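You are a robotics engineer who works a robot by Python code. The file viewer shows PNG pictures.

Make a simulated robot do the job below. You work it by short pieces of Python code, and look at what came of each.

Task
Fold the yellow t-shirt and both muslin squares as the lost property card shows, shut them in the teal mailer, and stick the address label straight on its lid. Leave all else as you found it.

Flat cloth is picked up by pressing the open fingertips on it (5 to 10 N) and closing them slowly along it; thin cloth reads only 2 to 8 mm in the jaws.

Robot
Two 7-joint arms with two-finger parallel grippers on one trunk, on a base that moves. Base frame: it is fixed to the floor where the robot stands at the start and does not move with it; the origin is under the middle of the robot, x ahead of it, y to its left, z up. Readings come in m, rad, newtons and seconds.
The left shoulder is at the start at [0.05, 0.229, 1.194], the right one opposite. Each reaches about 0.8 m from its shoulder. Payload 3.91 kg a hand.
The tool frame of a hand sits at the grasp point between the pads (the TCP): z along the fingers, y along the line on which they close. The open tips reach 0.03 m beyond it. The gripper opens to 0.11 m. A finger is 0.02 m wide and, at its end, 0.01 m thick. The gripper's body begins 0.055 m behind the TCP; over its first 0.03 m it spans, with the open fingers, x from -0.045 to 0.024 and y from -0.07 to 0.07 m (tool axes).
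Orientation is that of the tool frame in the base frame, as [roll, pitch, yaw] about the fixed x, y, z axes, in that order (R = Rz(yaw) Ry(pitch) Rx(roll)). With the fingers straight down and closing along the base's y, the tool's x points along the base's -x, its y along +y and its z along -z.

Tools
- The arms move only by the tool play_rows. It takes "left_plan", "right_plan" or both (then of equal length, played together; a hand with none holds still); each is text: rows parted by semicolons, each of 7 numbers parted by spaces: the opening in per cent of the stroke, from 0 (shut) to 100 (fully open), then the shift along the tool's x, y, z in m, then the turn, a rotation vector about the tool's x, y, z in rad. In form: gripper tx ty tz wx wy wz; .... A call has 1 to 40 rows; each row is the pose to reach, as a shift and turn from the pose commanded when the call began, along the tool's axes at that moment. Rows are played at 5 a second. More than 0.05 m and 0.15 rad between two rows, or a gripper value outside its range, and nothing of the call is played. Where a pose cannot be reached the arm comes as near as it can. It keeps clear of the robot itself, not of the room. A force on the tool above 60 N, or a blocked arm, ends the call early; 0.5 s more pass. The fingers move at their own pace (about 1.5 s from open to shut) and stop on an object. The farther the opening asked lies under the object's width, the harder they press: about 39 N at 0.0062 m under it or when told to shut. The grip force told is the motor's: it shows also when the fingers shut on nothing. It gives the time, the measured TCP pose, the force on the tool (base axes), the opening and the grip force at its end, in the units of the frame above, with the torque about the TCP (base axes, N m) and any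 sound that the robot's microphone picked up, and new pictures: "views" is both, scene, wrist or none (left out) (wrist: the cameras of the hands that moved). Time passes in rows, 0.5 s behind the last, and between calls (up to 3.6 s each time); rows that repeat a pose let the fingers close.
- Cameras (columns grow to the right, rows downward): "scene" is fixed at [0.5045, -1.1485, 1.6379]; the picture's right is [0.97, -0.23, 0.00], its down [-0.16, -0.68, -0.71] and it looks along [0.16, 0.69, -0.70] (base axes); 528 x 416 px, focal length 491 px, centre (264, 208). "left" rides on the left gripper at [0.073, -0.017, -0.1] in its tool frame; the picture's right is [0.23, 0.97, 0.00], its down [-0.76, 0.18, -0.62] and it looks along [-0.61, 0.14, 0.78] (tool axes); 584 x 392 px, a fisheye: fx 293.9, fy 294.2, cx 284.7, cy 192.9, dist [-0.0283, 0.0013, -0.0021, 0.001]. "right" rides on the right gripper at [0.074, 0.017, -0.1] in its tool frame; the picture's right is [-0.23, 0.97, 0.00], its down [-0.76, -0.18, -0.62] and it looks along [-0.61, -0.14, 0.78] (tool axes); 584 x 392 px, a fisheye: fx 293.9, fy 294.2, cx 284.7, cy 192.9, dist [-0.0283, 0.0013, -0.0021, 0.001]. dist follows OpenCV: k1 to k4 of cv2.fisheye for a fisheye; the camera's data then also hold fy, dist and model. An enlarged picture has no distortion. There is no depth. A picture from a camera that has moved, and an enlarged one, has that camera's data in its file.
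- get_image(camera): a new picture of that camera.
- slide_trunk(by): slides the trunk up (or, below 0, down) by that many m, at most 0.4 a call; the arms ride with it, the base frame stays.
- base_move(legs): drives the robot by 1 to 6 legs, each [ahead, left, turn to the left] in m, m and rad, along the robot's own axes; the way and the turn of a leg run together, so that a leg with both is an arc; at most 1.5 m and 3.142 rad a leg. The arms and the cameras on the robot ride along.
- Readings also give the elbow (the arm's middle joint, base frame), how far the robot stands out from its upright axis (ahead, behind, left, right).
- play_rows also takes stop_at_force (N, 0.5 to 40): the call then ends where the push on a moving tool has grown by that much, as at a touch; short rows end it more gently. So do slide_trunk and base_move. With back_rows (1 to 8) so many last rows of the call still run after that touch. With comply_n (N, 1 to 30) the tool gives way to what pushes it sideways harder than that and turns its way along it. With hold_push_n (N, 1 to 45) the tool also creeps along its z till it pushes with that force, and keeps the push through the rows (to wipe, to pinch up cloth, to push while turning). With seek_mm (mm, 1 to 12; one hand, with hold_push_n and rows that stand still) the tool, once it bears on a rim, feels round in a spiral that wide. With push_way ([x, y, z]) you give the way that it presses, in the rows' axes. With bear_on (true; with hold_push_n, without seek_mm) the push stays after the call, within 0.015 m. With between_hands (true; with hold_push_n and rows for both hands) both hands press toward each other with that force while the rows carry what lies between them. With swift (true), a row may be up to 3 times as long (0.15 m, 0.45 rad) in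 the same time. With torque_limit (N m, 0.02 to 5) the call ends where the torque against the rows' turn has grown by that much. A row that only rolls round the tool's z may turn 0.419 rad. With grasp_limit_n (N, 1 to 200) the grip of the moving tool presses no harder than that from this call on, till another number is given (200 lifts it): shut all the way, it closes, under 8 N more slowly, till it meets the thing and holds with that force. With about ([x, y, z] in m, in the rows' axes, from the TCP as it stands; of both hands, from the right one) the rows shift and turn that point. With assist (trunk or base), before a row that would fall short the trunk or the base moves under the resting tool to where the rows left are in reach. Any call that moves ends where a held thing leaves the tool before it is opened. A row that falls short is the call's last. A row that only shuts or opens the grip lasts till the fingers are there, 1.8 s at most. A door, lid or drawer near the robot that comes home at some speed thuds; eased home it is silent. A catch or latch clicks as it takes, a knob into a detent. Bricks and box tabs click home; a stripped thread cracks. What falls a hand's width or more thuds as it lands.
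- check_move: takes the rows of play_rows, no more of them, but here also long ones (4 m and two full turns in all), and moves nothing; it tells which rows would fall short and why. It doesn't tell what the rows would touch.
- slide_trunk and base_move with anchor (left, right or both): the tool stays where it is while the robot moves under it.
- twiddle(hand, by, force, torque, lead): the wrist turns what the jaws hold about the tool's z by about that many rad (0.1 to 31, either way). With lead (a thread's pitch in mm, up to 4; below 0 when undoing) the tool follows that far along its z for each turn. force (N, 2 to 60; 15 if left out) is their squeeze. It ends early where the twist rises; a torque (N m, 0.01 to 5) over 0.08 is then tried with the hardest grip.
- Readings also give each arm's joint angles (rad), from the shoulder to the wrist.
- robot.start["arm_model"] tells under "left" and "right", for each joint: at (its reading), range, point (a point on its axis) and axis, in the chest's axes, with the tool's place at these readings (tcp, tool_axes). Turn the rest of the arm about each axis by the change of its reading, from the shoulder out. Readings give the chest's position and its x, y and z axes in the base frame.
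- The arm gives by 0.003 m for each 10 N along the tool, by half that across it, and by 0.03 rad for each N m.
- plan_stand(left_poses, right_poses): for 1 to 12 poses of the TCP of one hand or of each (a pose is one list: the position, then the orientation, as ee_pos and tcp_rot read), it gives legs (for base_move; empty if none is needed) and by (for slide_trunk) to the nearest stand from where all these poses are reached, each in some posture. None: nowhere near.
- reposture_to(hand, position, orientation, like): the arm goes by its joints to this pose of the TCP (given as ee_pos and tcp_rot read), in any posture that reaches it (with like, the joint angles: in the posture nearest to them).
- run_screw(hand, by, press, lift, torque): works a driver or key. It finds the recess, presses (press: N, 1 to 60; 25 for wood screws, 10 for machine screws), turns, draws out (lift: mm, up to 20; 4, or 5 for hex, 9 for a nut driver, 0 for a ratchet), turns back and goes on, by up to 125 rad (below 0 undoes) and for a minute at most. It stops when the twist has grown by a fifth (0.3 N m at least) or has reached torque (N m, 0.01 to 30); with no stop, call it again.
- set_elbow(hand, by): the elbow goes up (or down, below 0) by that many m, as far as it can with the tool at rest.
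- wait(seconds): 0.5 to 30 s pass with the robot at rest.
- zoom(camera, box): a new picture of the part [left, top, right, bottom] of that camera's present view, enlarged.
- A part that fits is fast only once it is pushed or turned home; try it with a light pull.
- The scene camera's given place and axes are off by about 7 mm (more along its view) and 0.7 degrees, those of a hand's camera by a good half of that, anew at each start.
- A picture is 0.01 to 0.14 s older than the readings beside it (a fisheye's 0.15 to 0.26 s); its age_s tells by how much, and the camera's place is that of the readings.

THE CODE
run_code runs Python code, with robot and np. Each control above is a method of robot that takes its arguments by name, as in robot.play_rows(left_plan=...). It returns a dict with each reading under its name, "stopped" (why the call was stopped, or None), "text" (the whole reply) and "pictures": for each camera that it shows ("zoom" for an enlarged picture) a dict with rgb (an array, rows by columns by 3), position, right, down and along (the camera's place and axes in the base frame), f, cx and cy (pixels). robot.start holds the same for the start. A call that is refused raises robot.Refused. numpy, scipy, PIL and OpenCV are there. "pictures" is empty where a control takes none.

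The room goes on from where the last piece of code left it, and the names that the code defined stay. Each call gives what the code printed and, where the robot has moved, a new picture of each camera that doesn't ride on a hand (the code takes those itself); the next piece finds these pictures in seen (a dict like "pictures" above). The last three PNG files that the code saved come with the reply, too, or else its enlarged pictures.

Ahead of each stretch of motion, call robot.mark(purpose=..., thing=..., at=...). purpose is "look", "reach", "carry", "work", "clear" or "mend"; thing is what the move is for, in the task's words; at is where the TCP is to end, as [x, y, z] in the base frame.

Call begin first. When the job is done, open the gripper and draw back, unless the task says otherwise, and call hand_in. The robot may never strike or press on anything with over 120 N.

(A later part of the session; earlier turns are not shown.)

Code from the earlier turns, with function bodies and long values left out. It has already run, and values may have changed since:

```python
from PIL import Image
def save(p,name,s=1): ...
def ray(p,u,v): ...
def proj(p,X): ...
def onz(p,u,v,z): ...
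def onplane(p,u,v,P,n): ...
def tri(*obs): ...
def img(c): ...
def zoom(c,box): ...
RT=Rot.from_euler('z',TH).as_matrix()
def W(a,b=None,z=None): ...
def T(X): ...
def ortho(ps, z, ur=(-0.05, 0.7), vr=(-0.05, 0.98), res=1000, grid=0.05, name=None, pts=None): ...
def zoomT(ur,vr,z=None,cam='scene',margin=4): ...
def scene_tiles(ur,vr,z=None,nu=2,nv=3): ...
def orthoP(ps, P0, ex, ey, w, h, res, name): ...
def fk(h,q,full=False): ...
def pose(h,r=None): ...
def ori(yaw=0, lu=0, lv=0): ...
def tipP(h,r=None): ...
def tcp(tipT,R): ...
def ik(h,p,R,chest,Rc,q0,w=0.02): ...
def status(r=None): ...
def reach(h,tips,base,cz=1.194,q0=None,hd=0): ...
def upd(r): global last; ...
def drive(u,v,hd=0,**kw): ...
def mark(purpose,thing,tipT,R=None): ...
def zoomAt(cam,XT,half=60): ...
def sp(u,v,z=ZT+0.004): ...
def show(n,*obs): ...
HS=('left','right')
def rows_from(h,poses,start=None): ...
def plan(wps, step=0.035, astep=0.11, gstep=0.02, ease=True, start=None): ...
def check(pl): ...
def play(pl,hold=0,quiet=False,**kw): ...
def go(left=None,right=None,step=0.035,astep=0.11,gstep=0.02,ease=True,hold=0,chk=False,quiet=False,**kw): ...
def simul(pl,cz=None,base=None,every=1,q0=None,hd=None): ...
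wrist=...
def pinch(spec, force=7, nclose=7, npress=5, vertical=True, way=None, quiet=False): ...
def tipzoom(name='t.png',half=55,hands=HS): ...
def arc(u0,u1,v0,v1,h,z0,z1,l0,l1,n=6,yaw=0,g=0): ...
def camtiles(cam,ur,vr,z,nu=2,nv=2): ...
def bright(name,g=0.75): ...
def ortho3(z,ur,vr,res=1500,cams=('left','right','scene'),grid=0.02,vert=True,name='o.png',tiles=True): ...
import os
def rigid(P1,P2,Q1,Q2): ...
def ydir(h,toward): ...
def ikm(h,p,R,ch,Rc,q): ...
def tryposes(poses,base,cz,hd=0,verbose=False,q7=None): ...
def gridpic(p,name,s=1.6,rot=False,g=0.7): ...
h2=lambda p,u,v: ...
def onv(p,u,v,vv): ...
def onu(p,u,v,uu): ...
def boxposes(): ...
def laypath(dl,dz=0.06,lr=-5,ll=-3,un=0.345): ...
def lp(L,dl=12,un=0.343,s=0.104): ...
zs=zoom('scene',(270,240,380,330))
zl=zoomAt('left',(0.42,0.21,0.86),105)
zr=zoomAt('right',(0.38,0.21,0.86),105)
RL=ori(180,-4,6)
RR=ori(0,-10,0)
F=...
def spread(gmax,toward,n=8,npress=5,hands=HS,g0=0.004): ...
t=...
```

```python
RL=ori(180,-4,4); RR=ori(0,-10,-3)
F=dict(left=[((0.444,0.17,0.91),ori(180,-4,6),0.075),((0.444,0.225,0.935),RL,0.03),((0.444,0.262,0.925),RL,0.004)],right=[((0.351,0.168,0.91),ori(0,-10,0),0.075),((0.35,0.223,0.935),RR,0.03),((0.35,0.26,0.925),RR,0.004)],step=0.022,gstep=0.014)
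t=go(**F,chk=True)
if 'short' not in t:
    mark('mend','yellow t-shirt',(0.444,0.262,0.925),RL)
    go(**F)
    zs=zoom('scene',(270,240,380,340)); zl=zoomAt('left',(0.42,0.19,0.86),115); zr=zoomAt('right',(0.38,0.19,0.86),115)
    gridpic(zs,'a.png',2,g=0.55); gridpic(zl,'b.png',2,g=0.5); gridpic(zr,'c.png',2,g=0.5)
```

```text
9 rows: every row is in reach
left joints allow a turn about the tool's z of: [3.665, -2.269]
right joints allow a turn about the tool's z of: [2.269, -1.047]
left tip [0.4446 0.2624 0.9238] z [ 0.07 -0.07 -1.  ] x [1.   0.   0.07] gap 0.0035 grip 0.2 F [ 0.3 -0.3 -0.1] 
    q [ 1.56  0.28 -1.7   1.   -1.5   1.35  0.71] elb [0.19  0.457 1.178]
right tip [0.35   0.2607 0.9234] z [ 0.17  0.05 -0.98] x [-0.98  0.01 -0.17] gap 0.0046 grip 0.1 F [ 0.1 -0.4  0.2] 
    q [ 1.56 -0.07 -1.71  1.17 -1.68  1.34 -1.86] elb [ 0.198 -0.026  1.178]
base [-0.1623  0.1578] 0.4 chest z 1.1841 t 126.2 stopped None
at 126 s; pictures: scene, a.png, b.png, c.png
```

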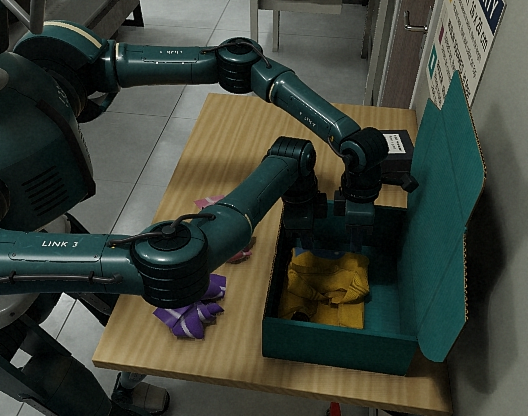

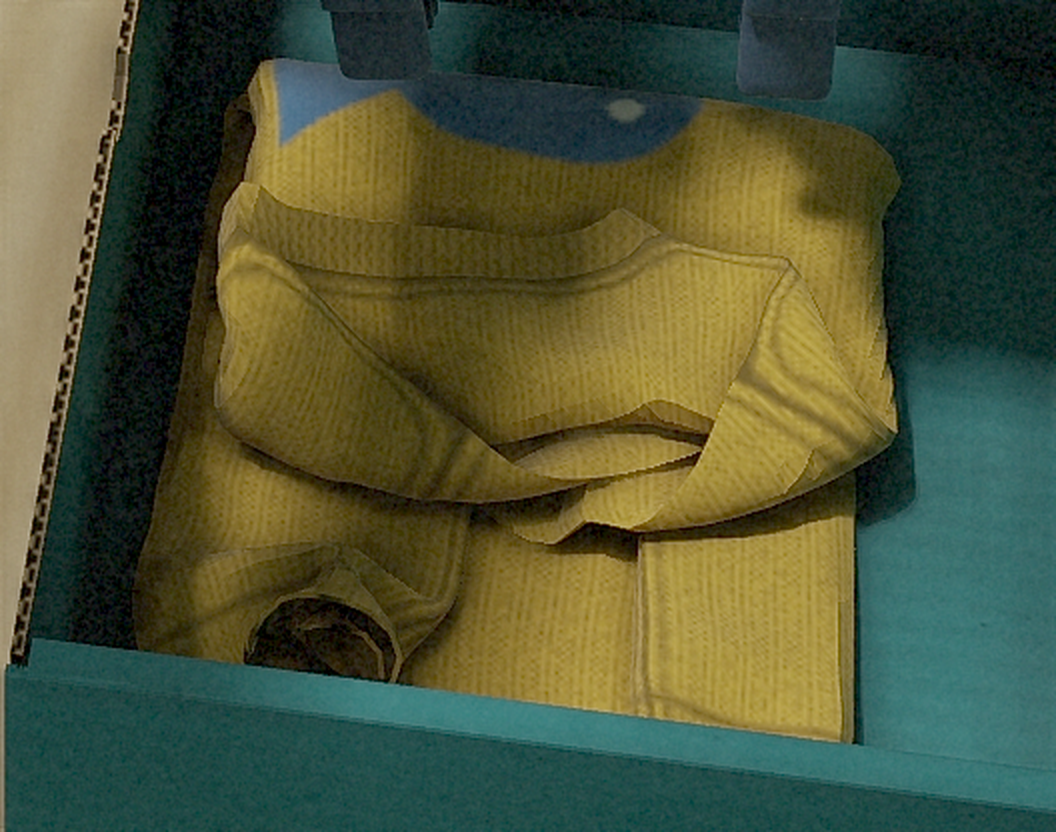

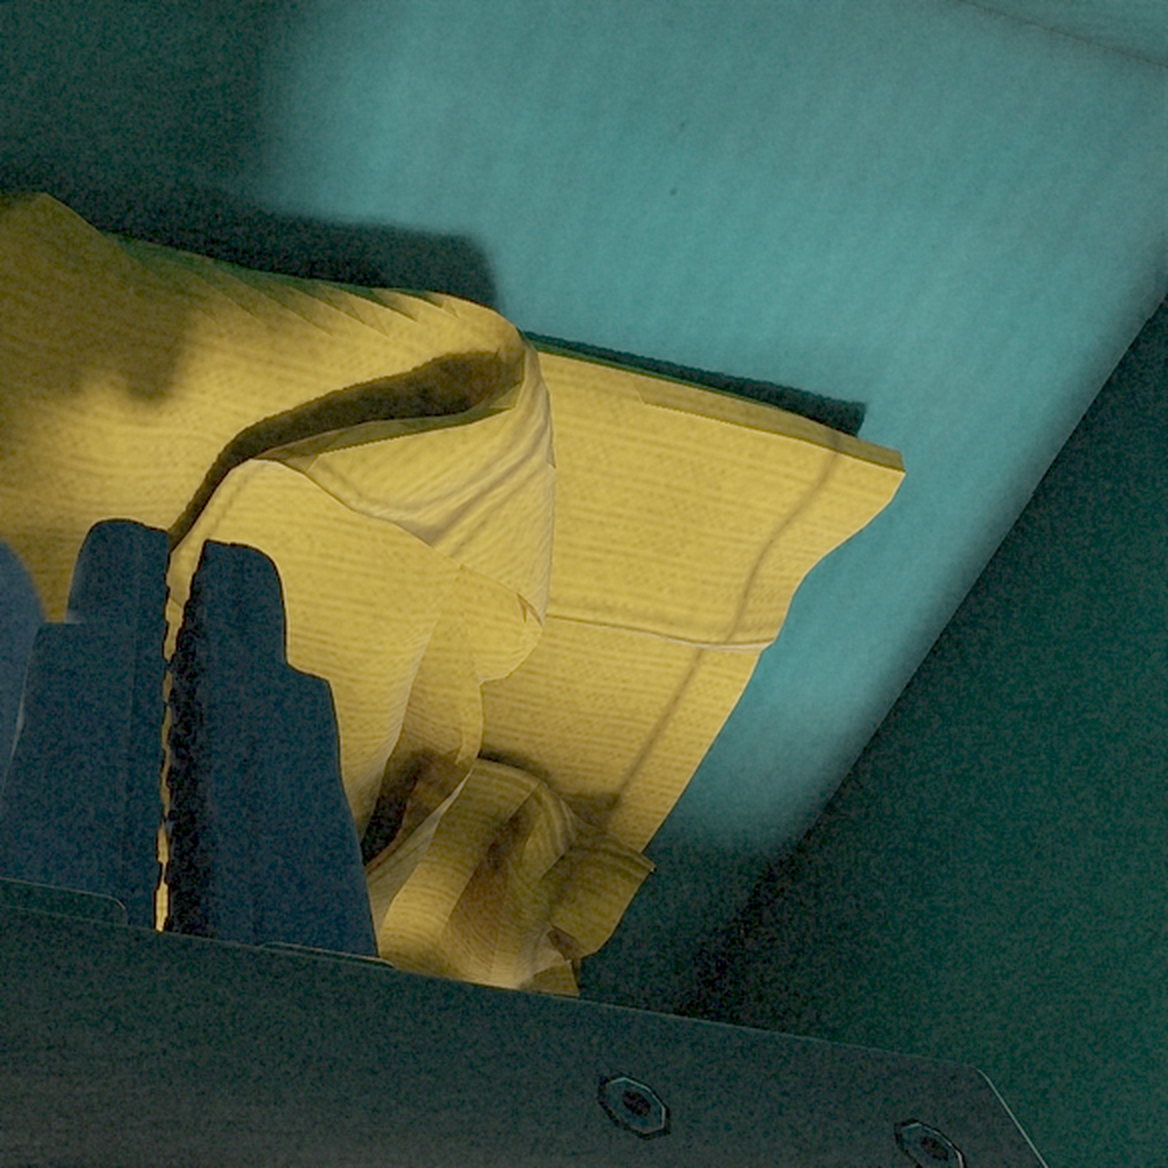

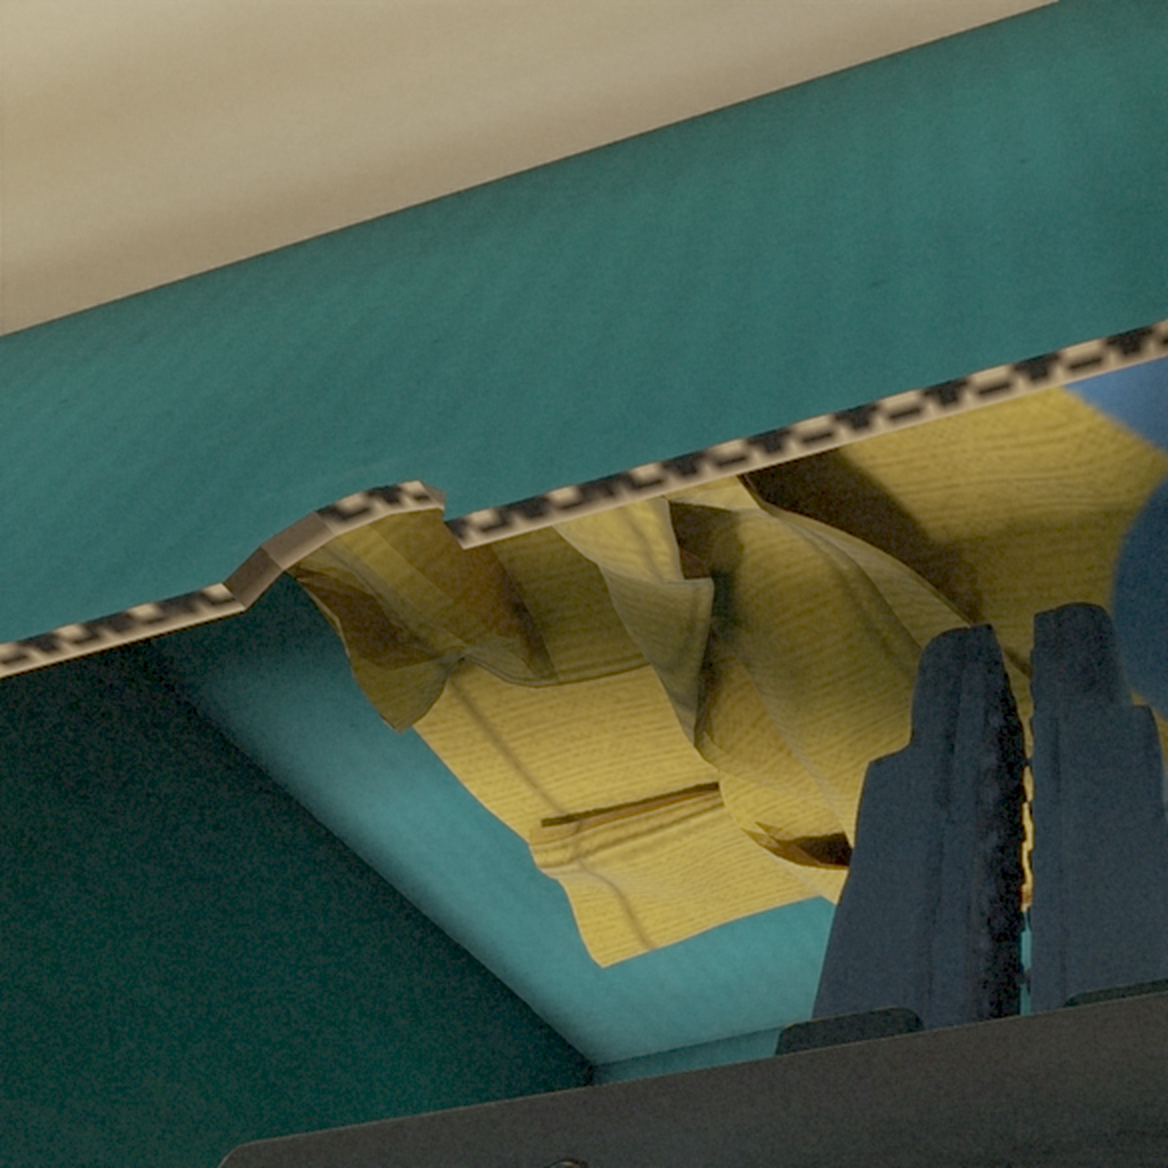

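```python
show('arch top',h2(zs,338,547),h2(zr,460,660))
show('flap corner',h2(zl,652,866),h2(zr,400,732))
show('hem far corner',h2(zl,905,470),h2(zr,603,966))
show('collar far pt',h2(zs,625,208),h2(zl,170,600))
show('shoulder far',h2(zs,793,260),h2(zl,255,460))
print(T(onz(zs,140/2,600/2,0.842)),T(onz(zs,400/2,670/2,0.85)),T(onz(zs,250/2,650/2,0.85)))
print(T(onz(zs,470/2,232/2,0.872)),T(onz(zs,250/2,183/2,0.885)))
```

```text
arch top [0.3597 0.1453 0.8636] [0.0007, 0.0007]
flap corner [0.3737 0.1245 0.861 ] [0.0026, 0.0026]
hem far corner [0.4696 0.1131 0.8523] [0.0024, 0.0024]
collar far pt [0.4197 0.2533 0.861 ] [0.0004, 0.0004]
shoulder far [0.455  0.2433 0.8643] [0.0049, 0.0049]
[0.3155 0.1389 0.842 ] [0.3755 0.1237 0.85  ] [0.3419 0.1241 0.85  ]
[0.3824 0.232  0.872 ] [0.3297 0.2288 0.885 ]
at 126 s; pictures: none, as the robot has not moved
```

```python
Rs=ori(0,-1,5)
F=dict(right=[((0.342,0.17,0.915),ori(0,-4,2),0.012),((0.338,0.143,0.885),Rs,0.012),((0.350,0.139,0.862),Rs,0.012),((0.388,0.131,0.858),Rs,0.012),((0.385,0.135,0.895),Rs,0.012),((0.352,0.19,0.925),ori(0,-7,0),0.012),((0.35,0.262,0.92),RR,0.004)],step=[0.03,0.025,0.012,0.012,0.025,0.03,0.03],gstep=0.014)
t=go(**F,chk=True)
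if 'short' not in t:
    mark('mend','yellow t-shirt',(0.388,0.131,0.858),Rs)
    go(**F)
    zs=zoom('scene',(270,240,380,340)); zl=zoomAt('left',(0.42,0.19,0.86),115); zr=zoomAt('right',(0.38,0.19,0.86),115)
    gridpic(zs,'a.png',1.6,g=0.55); gridpic(zl,'b.png',1.4,g=0.5); gridpic(zr,'c.png',1.4,g=0.5)
```

```text
18 rows: every row is in reach
right joints allow a turn about the tool's z of: [2.269, -1.047]
left tip [0.4446 0.2621 0.9241] z [ 0.07 -0.07 -1.  ] x [1.   0.   0.07] gap 0.0035 grip 0.2 F [ 0.4 -0.2 -0.1] 
    q [ 1.56  0.28 -1.7   1.   -1.5   1.35  0.71] elb [0.19  0.455 1.178]
right tip [0.3501 0.2618 0.9204] z [ 0.17  0.05 -0.98] x [-0.98  0.   -0.18] gap 0.0046 grip 0.2 F [ 0.2 -0.2  0. ] 
    q [ 1.55 -0.08 -1.71  1.16 -1.69  1.34 -1.87] elb [ 0.198 -0.025  1.175]
base [-0.1623  0.1578] 0.5 chest z 1.1841 t 130.5 stopped None
at 130 s; pictures: scene, a.png, b.png, c.png
```

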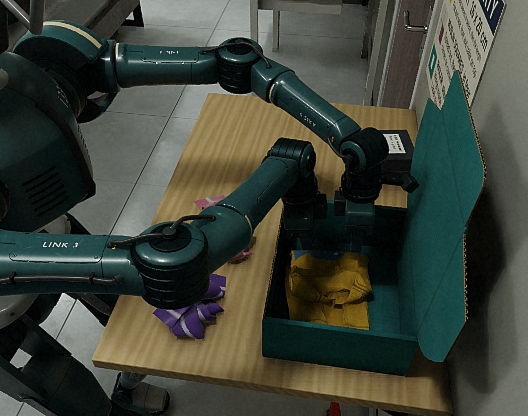

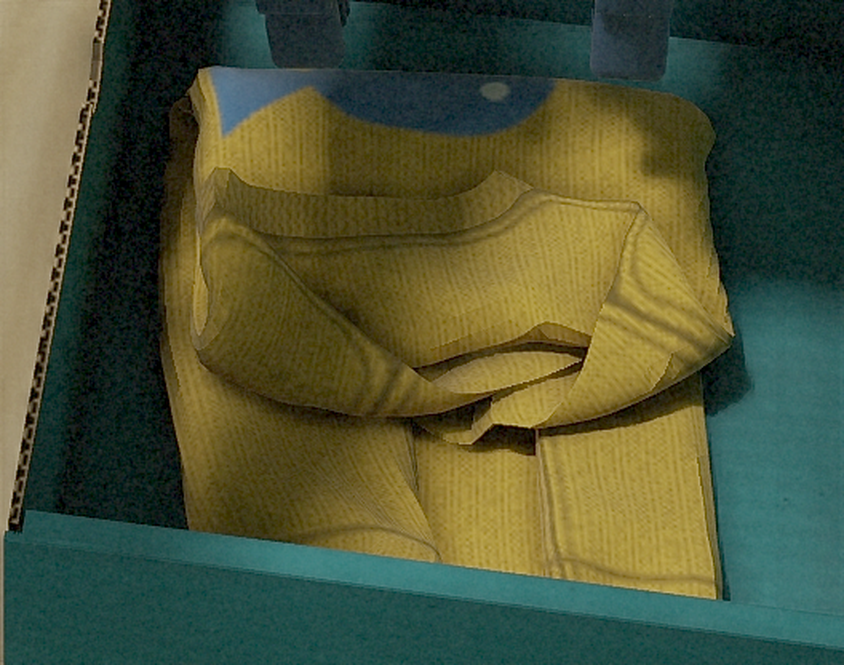

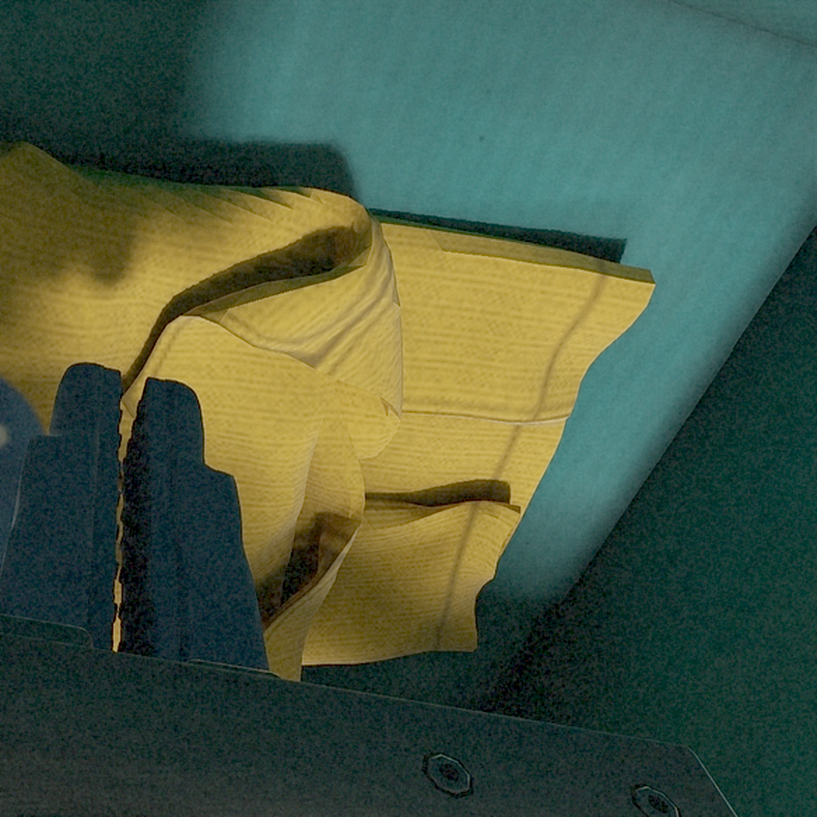

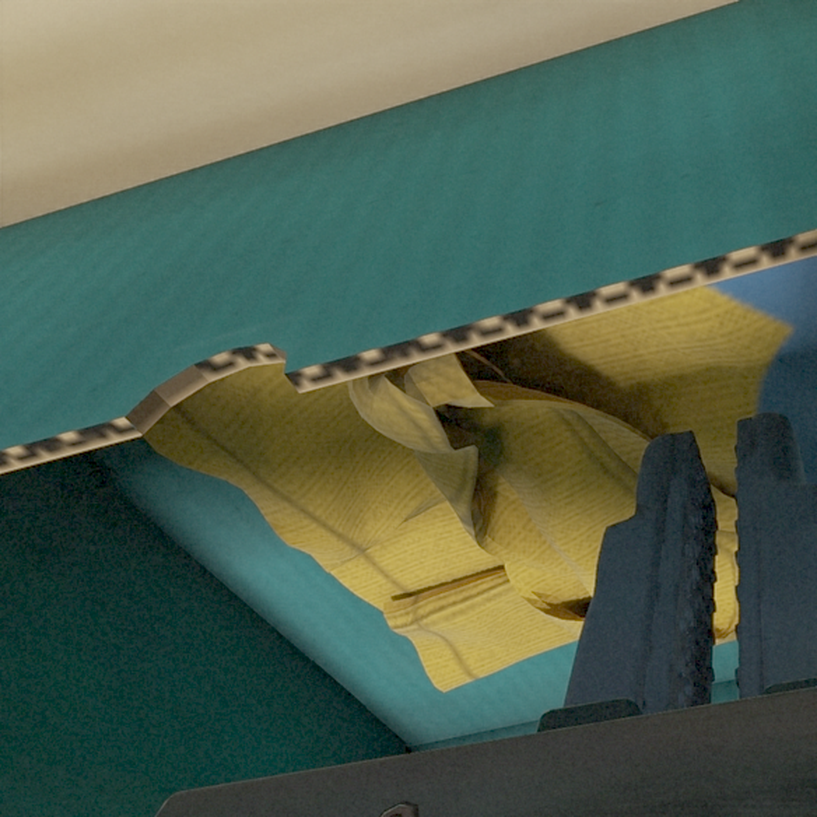

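```python
def pinrows(h,u,vp,zp,lu,l0,l1,gmax,n=9):
    yaw=180 if h=='left' else 0; rows=[]
    for a in np.linspace(0,1,n+1)[1:]:
        g=0.004+a*(gmax-0.004); l=l0+(l1-l0)*min(1,a*1.3); R=ori(yaw,lu,l); y=RT.T@R[:,1]; y=y if y[1]>0 else -y
        rows.append((tcp(np.array([u,vp,zp])-y*g/2,R),R,g))
    return rows
pl=plan(dict(left=[((0.446,0.265,0.885),ori(180,-4,0),0.004),((0.446,0.265,0.857),ori(180,-4,-1),0.004)],right=[((0.352,0.26,0.885),ori(0,-9,-6),0.004),((0.352,0.26,0.860),ori(0,-9,-7),0.004)]),step=[0.016,0.01])
pl['left']+=pinrows('left',0.446,0.267,0.857,-4,-1,11,0.107); pl['right']+=pinrows('right',0.352,0.262,0.860,-9,-7,5,0.107)
t=check(pl)
if 'short' not in t:
    mark('mend','yellow t-shirt',(0.446,0.214,0.867),ori(180,-4,11))
    play(pl,hold=1)
    wrist(); bright('w.png',0.55); save(zoom('scene',(260,200,420,350)),'z1.png',2); bright('z1.png',0.6)
```

```text
16 rows: every row is in reach
left joints allow a turn about the tool's z of: [3.665, -2.269]
right joints allow a turn about the tool's z of: [2.269, -1.047]
left tip [0.4453 0.2149 0.8682] z [ 0.07 -0.2  -0.98] x [1.   0.   0.07] gap 0.1067 grip 0.3 F [0.4 0.5 0.3] 
    q [ 1.43  0.2  -1.67  0.89 -1.49  1.21  0.66] elb [0.192 0.431 1.139]
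right tip [0.352  0.2087 0.8647] z [ 0.16 -0.08 -0.98] x [-0.99 -0.01 -0.16] gap 0.1074 grip 0.3 F [-0.1  0.3  0.3] 
    q [ 1.49 -0.03 -1.81  1.18 -1.74  1.35 -1.89] elb [ 0.198 -0.039  1.154]
base [-0.1623  0.1578] 0.5 chest z 1.184 t 134.0 stopped None
at 134 s; pictures: scene, w.png, z1.png
```

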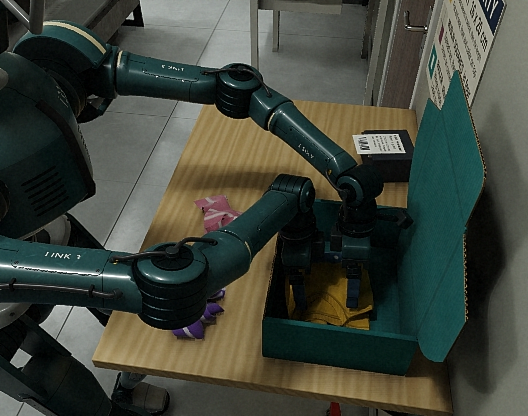

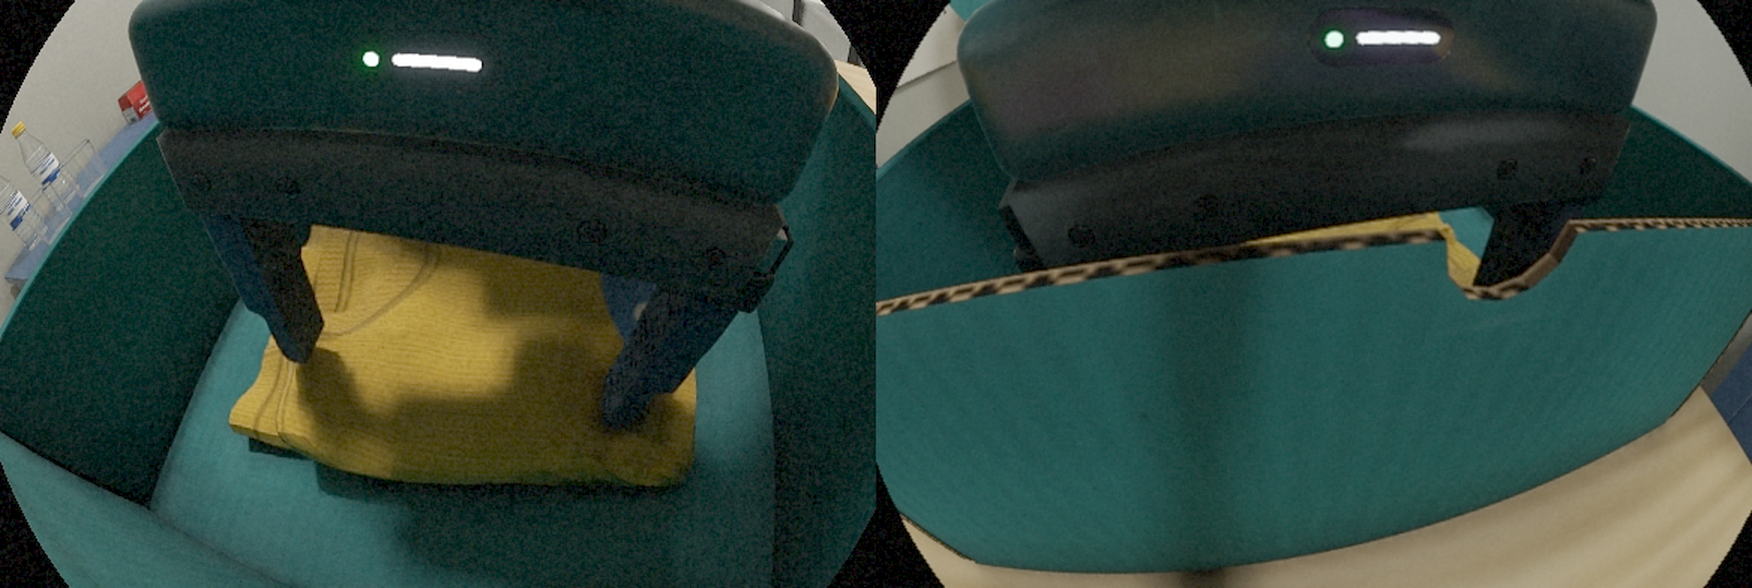

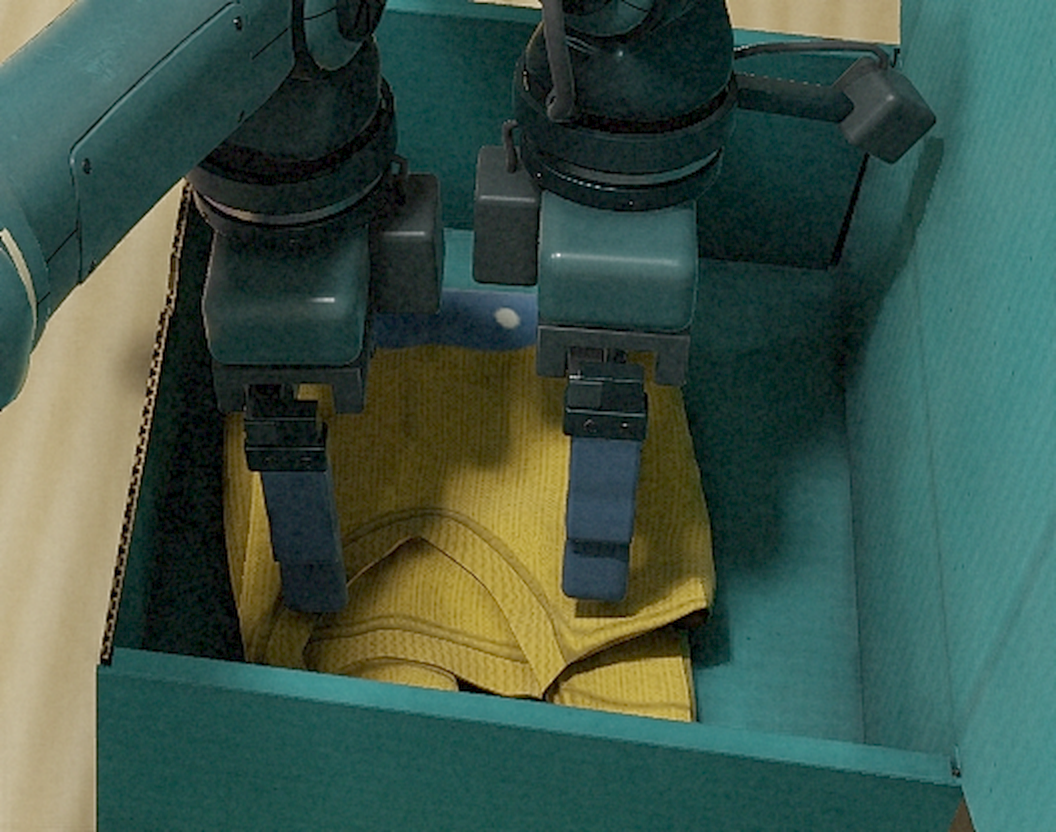

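```python
F=dict(left=[((0.444,0.217,0.93),ori(180,-4,10),0.10),((0.43,0.25,1.0),ori(180,-4,6),0.06)],right=[((0.35,0.211,0.93),ori(0,-9,3),0.10),((0.325,0.23,1.0),ori(0,-6,-2),0.06)],step=0.03,gstep=0.014)
t=go(**F,chk=True)
if 'short' not in t:
    mark('clear','yellow t-shirt',(0.43,0.25,1.0),ori(180,-4,6))
    go(**F)
    zs=zoom('scene',(270,235,390,345)); zl=zoomAt('left',(0.41,0.2,0.86),115); zr=zoomAt('right',(0.40,0.2,0.86),115)
    def orthos(ps,z,ur,vr,res,name='o.png',g=0.6,grid=0.02,vert=False):
        ims=[]
        for p in ps:
            ortho(p,z,ur=ur,vr=vr,res=res,grid=grid,name='tmp.png'); ims.append(np.array(Image.open('tmp.png')))
        os.remove('tmp.png'); Image.fromarray(np.vstack(ims) if vert else np.hstack(ims)).save(name); bright(name,g)
    orthos([[zs],[zl],[zr]],0.853,(0.29,0.53),(0.07,0.34),2400)
    gridpic(zs,'a.png',2,g=0.55); wrist(); bright('w.png',0.6)
```

```text
7 rows: every row is in reach
left joints allow a turn about the tool's z of: [3.665, -2.269]
right joints allow a turn about the tool's z of: [2.094, -1.047]
left tip [0.4302 0.2501 1.    ] z [ 0.07 -0.11 -0.99] x [1.   0.   0.07] gap 0.0602 grip 0.0 F [ 0.1 -0.3 -0.1] 
    q [ 1.67  0.32 -1.63  1.1  -1.45  1.46  0.77] elb [0.186 0.469 1.212]
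right tip [0.3248 0.2305 1.0002] z [ 0.11  0.03 -0.99] x [-0.99  0.01 -0.11] gap 0.0595 grip 0.1 F [ 0.2 -0.2  0. ] 
    q [ 1.68  0.04 -1.61  1.32 -1.55  1.5  -1.84] elb [ 0.199 -0.059  1.218]
base [-0.1623  0.1578] 0.5 chest z 1.184 t 135.9 stopped None
at 136 s; pictures: scene, o.png, a.png, w.png
```

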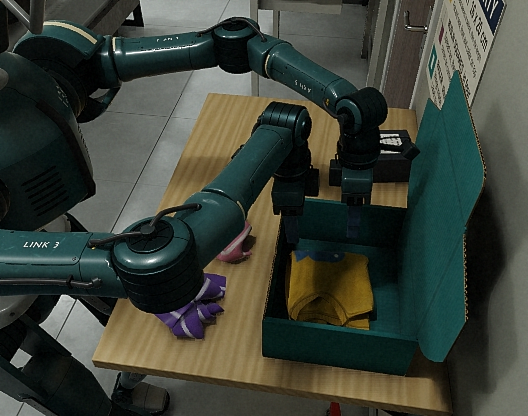

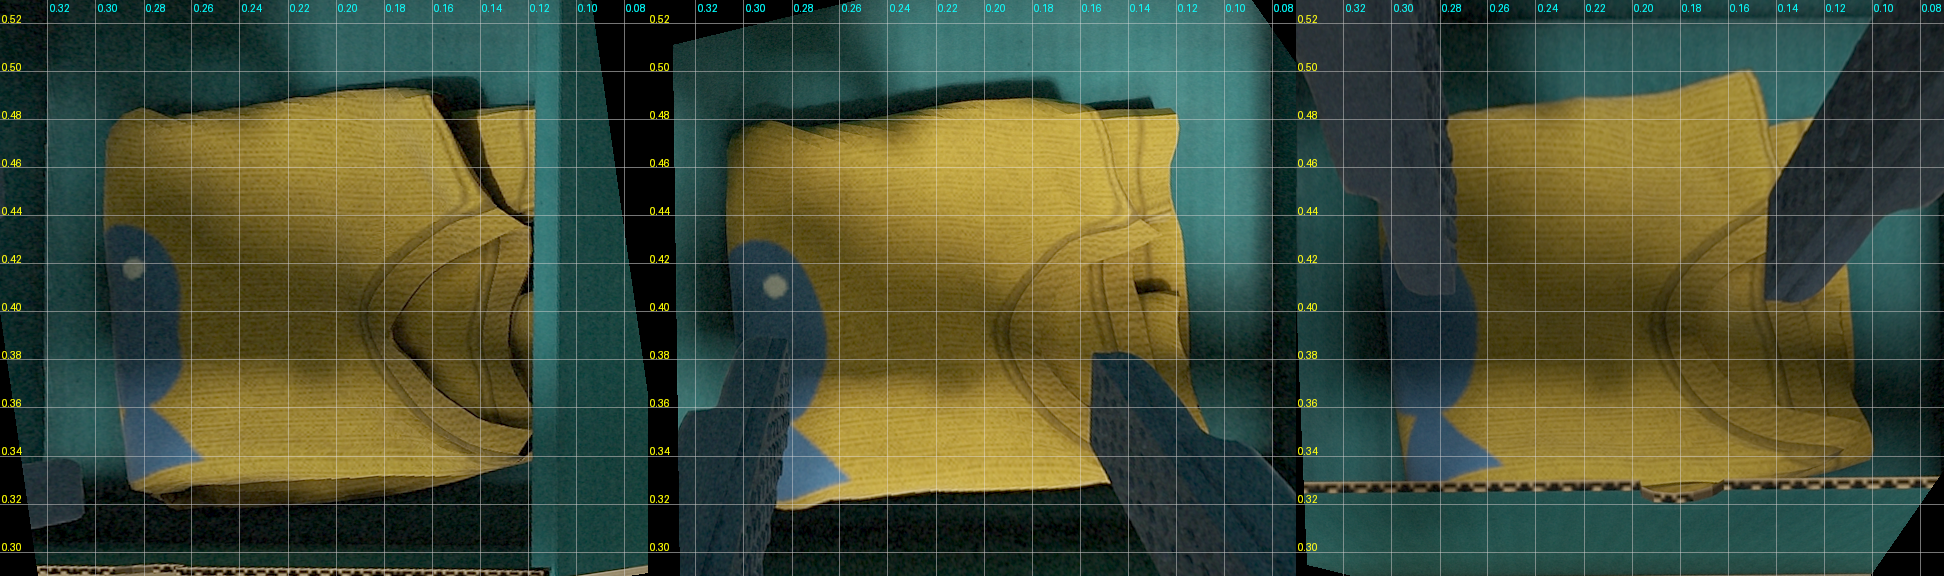

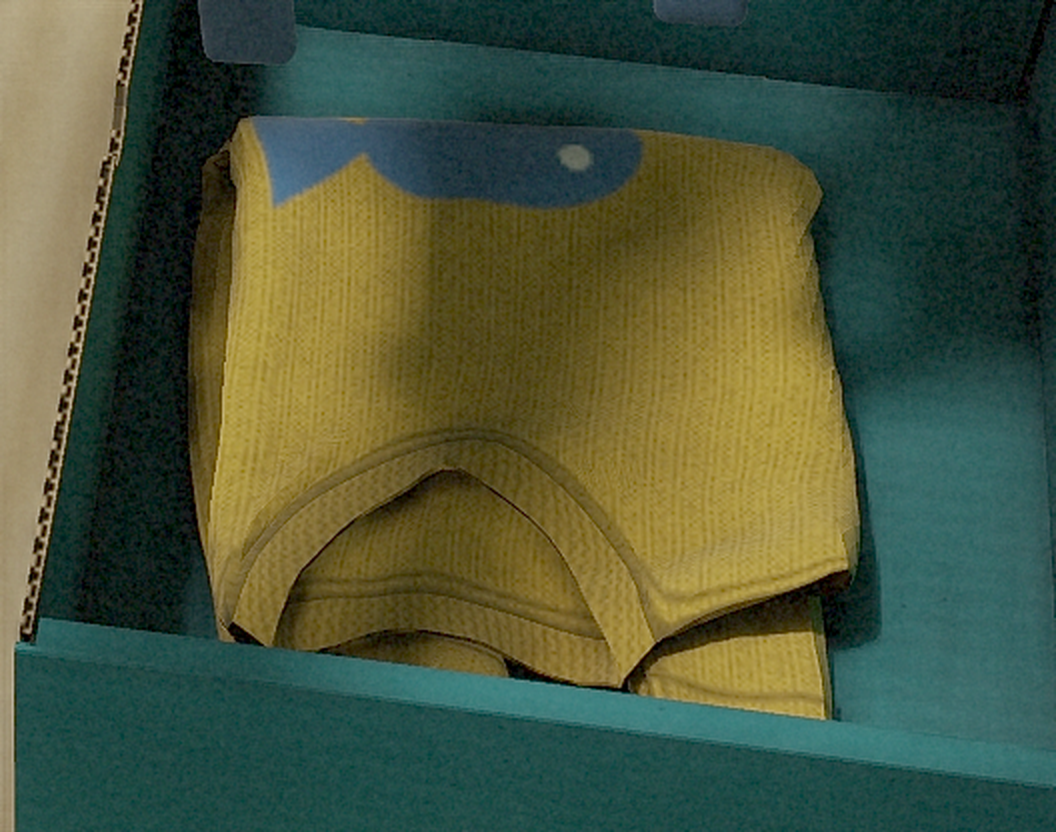

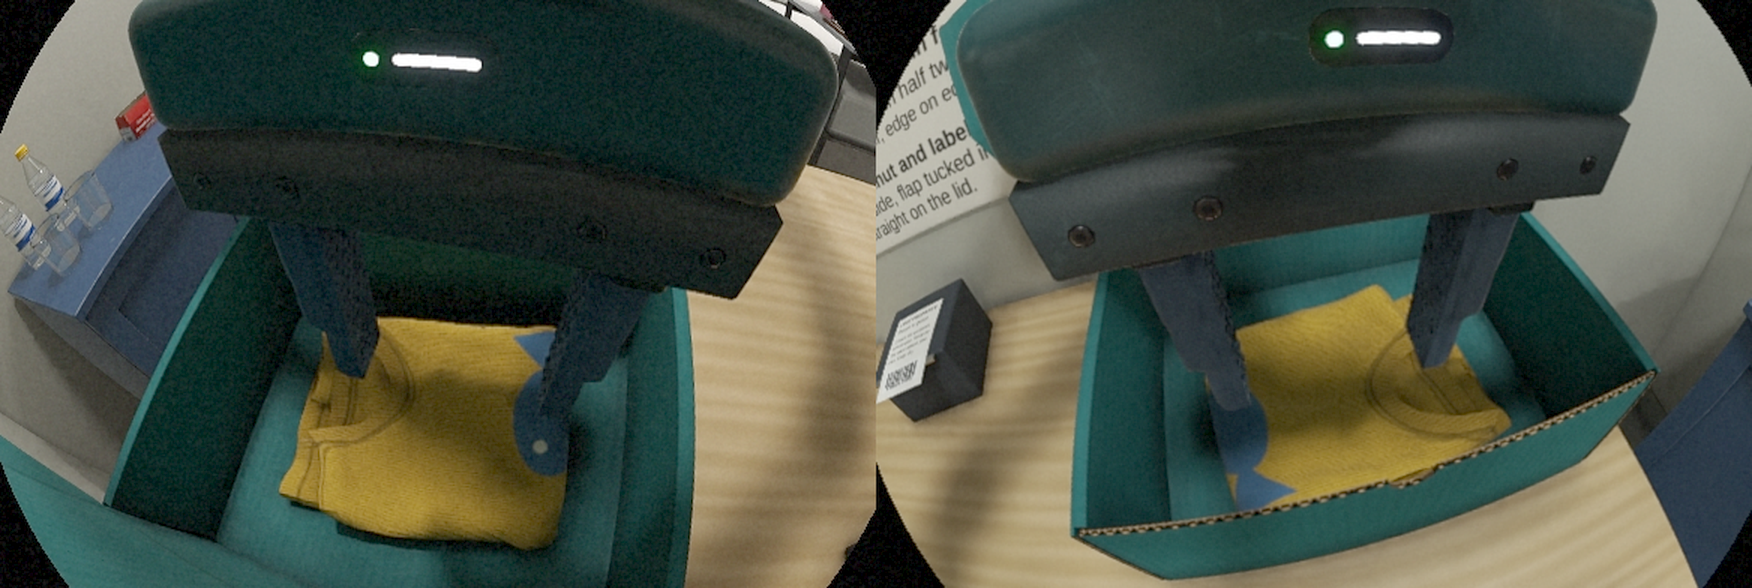

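```python
mark('reach','pink muslin square',(0.372,0.62,1.05),ori(180,-4,6))
r=drive(-0.225,0.52); print(r['stopped'])
upd(robot.slide_trunk(by=0.06)); status()
zs=zoom('scene',(180,185,270,270)); gridpic(zs,'a.png',2,g=0.8)
wrist(); bright('w.png',0.7)
```

```text
None
left tip [0.3713 0.6019 1.0592] z [ 0.07 -0.11 -0.99] x [ 1.   -0.01  0.07] gap 0.0602 grip 0.1 F [ 0.5 -0.4 -0.2] 
    q [ 1.67  0.32 -1.64  1.1  -1.44  1.46  0.77] elb [0.129 0.823 1.271]
right tip [0.2656 0.5836 1.0592] z [ 0.11  0.03 -0.99] x [-0.99  0.02 -0.11] gap 0.0595 grip 0.1 F [ 0.5 -0.1  0.3] 
    q [ 1.69  0.04 -1.61  1.32 -1.54  1.5  -1.84] elb [0.136 0.296 1.278]
base [-0.2206  0.5157] -0.2 chest z 1.2424 t 140.7 stopped None
at 141 s; pictures: scene, a.png, w.png
```

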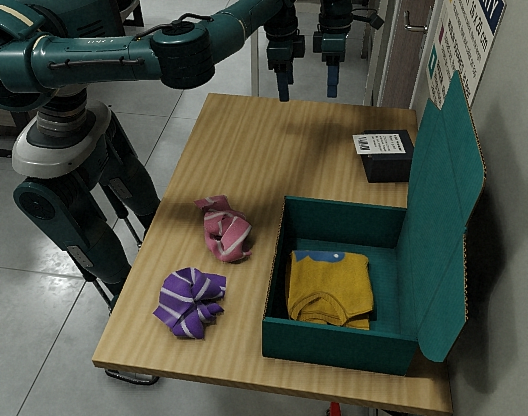

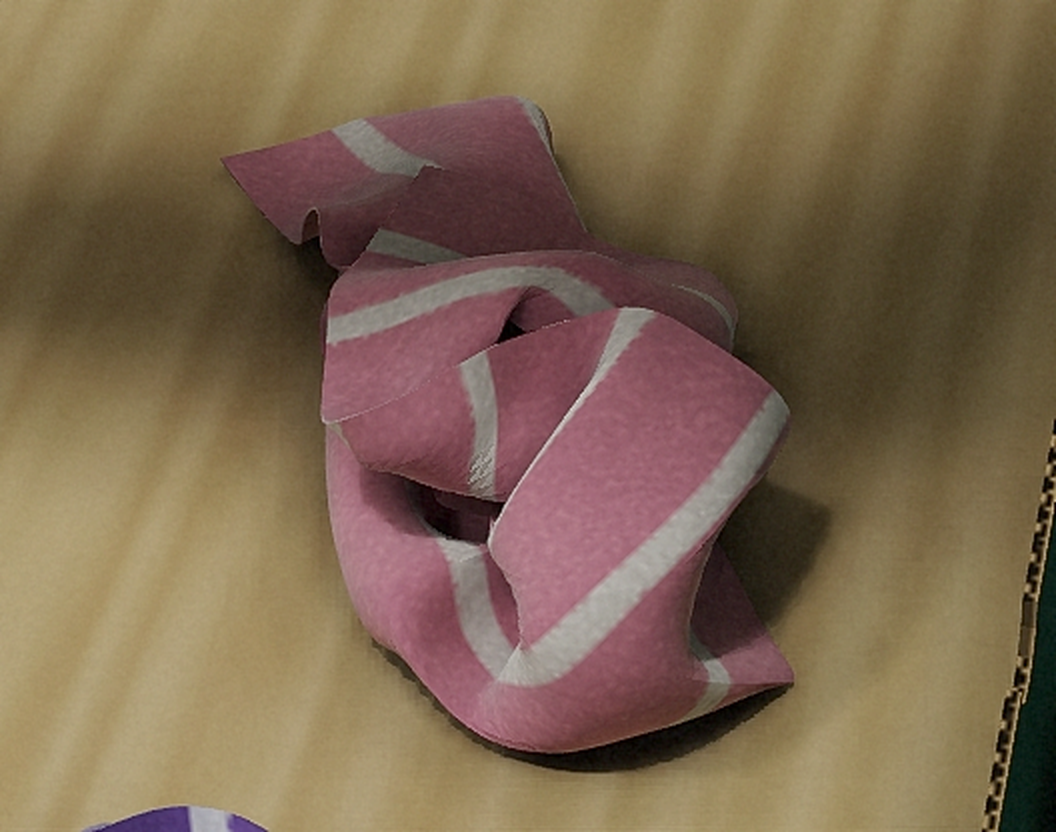

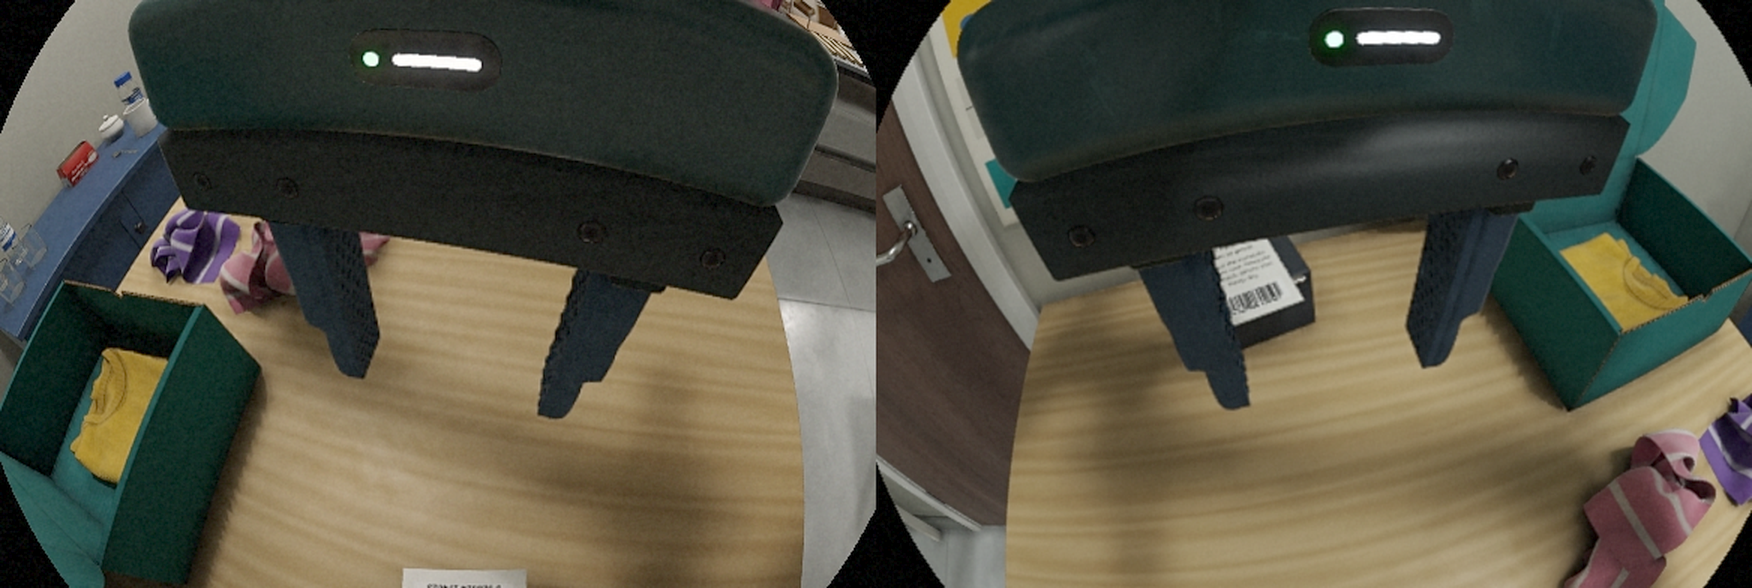

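```python
F=dict(left=[((0.27,0.54,1.02),ori(135,0,3),0.045),((0.14,0.45,0.95),ori(92,0,0),0.035),((0.096,0.421,0.895),ori(78,0,0),0.034)],right=[((0.20,0.38,1.07),ori(0,-6,0),0.05),((0.165,0.24,1.06),ori(-15,-5,-5),0.045),((0.16,0.20,1.04),ori(-25,-5,-8),0.04)],step=0.04,astep=0.13)
t=go(**F,chk=True)
if 'short' not in t:
    mark('reach','pink muslin square',(0.096,0.421,0.895),ori(78))
    go(**F)
    zs=zoomAt('scene',(0.12,0.41,0.85),35); zl=zoomAt('left',(0.11,0.42,0.84),110)
    gridpic(zs,'a.png',2,g=0.8); gridpic(zl,'b.png',2,g=0.7); wrist(); bright('w.png',0.7)
```

```text
16 rows: every row is in reach
left joints allow a turn about the tool's z of: [2.967, -3.316]
right joints allow a turn about the tool's z of: [4.887, -0.873]
left tip [0.0955 0.4205 0.8956] z [-0. -0. -1.] x [-0.21 -0.98  0.  ] gap 0.0343 grip 0.1 F [ 0.3 -0.2  0.1] 
    q [ 1.43 -0.06 -1.85  1.67 -1.75  1.31 -0.01] elb [0.134 0.708 1.195]
right tip [0.1601 0.2001 1.0408] z [ 0.09  0.14 -0.99] x [-0.91  0.42 -0.02] gap 0.0416 grip 0.1 F [0.1 0.1 0.5] 
    q [ 1.62  1.39 -1.59  2.11 -1.49  1.44 -1.99] elb [-0.098 -0.013  1.249]
base [-0.2206  0.5157] -0.2 chest z 1.2452 t 144.4 stopped None
at 144 s; pictures: scene, a.png, b.png, w.png
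```

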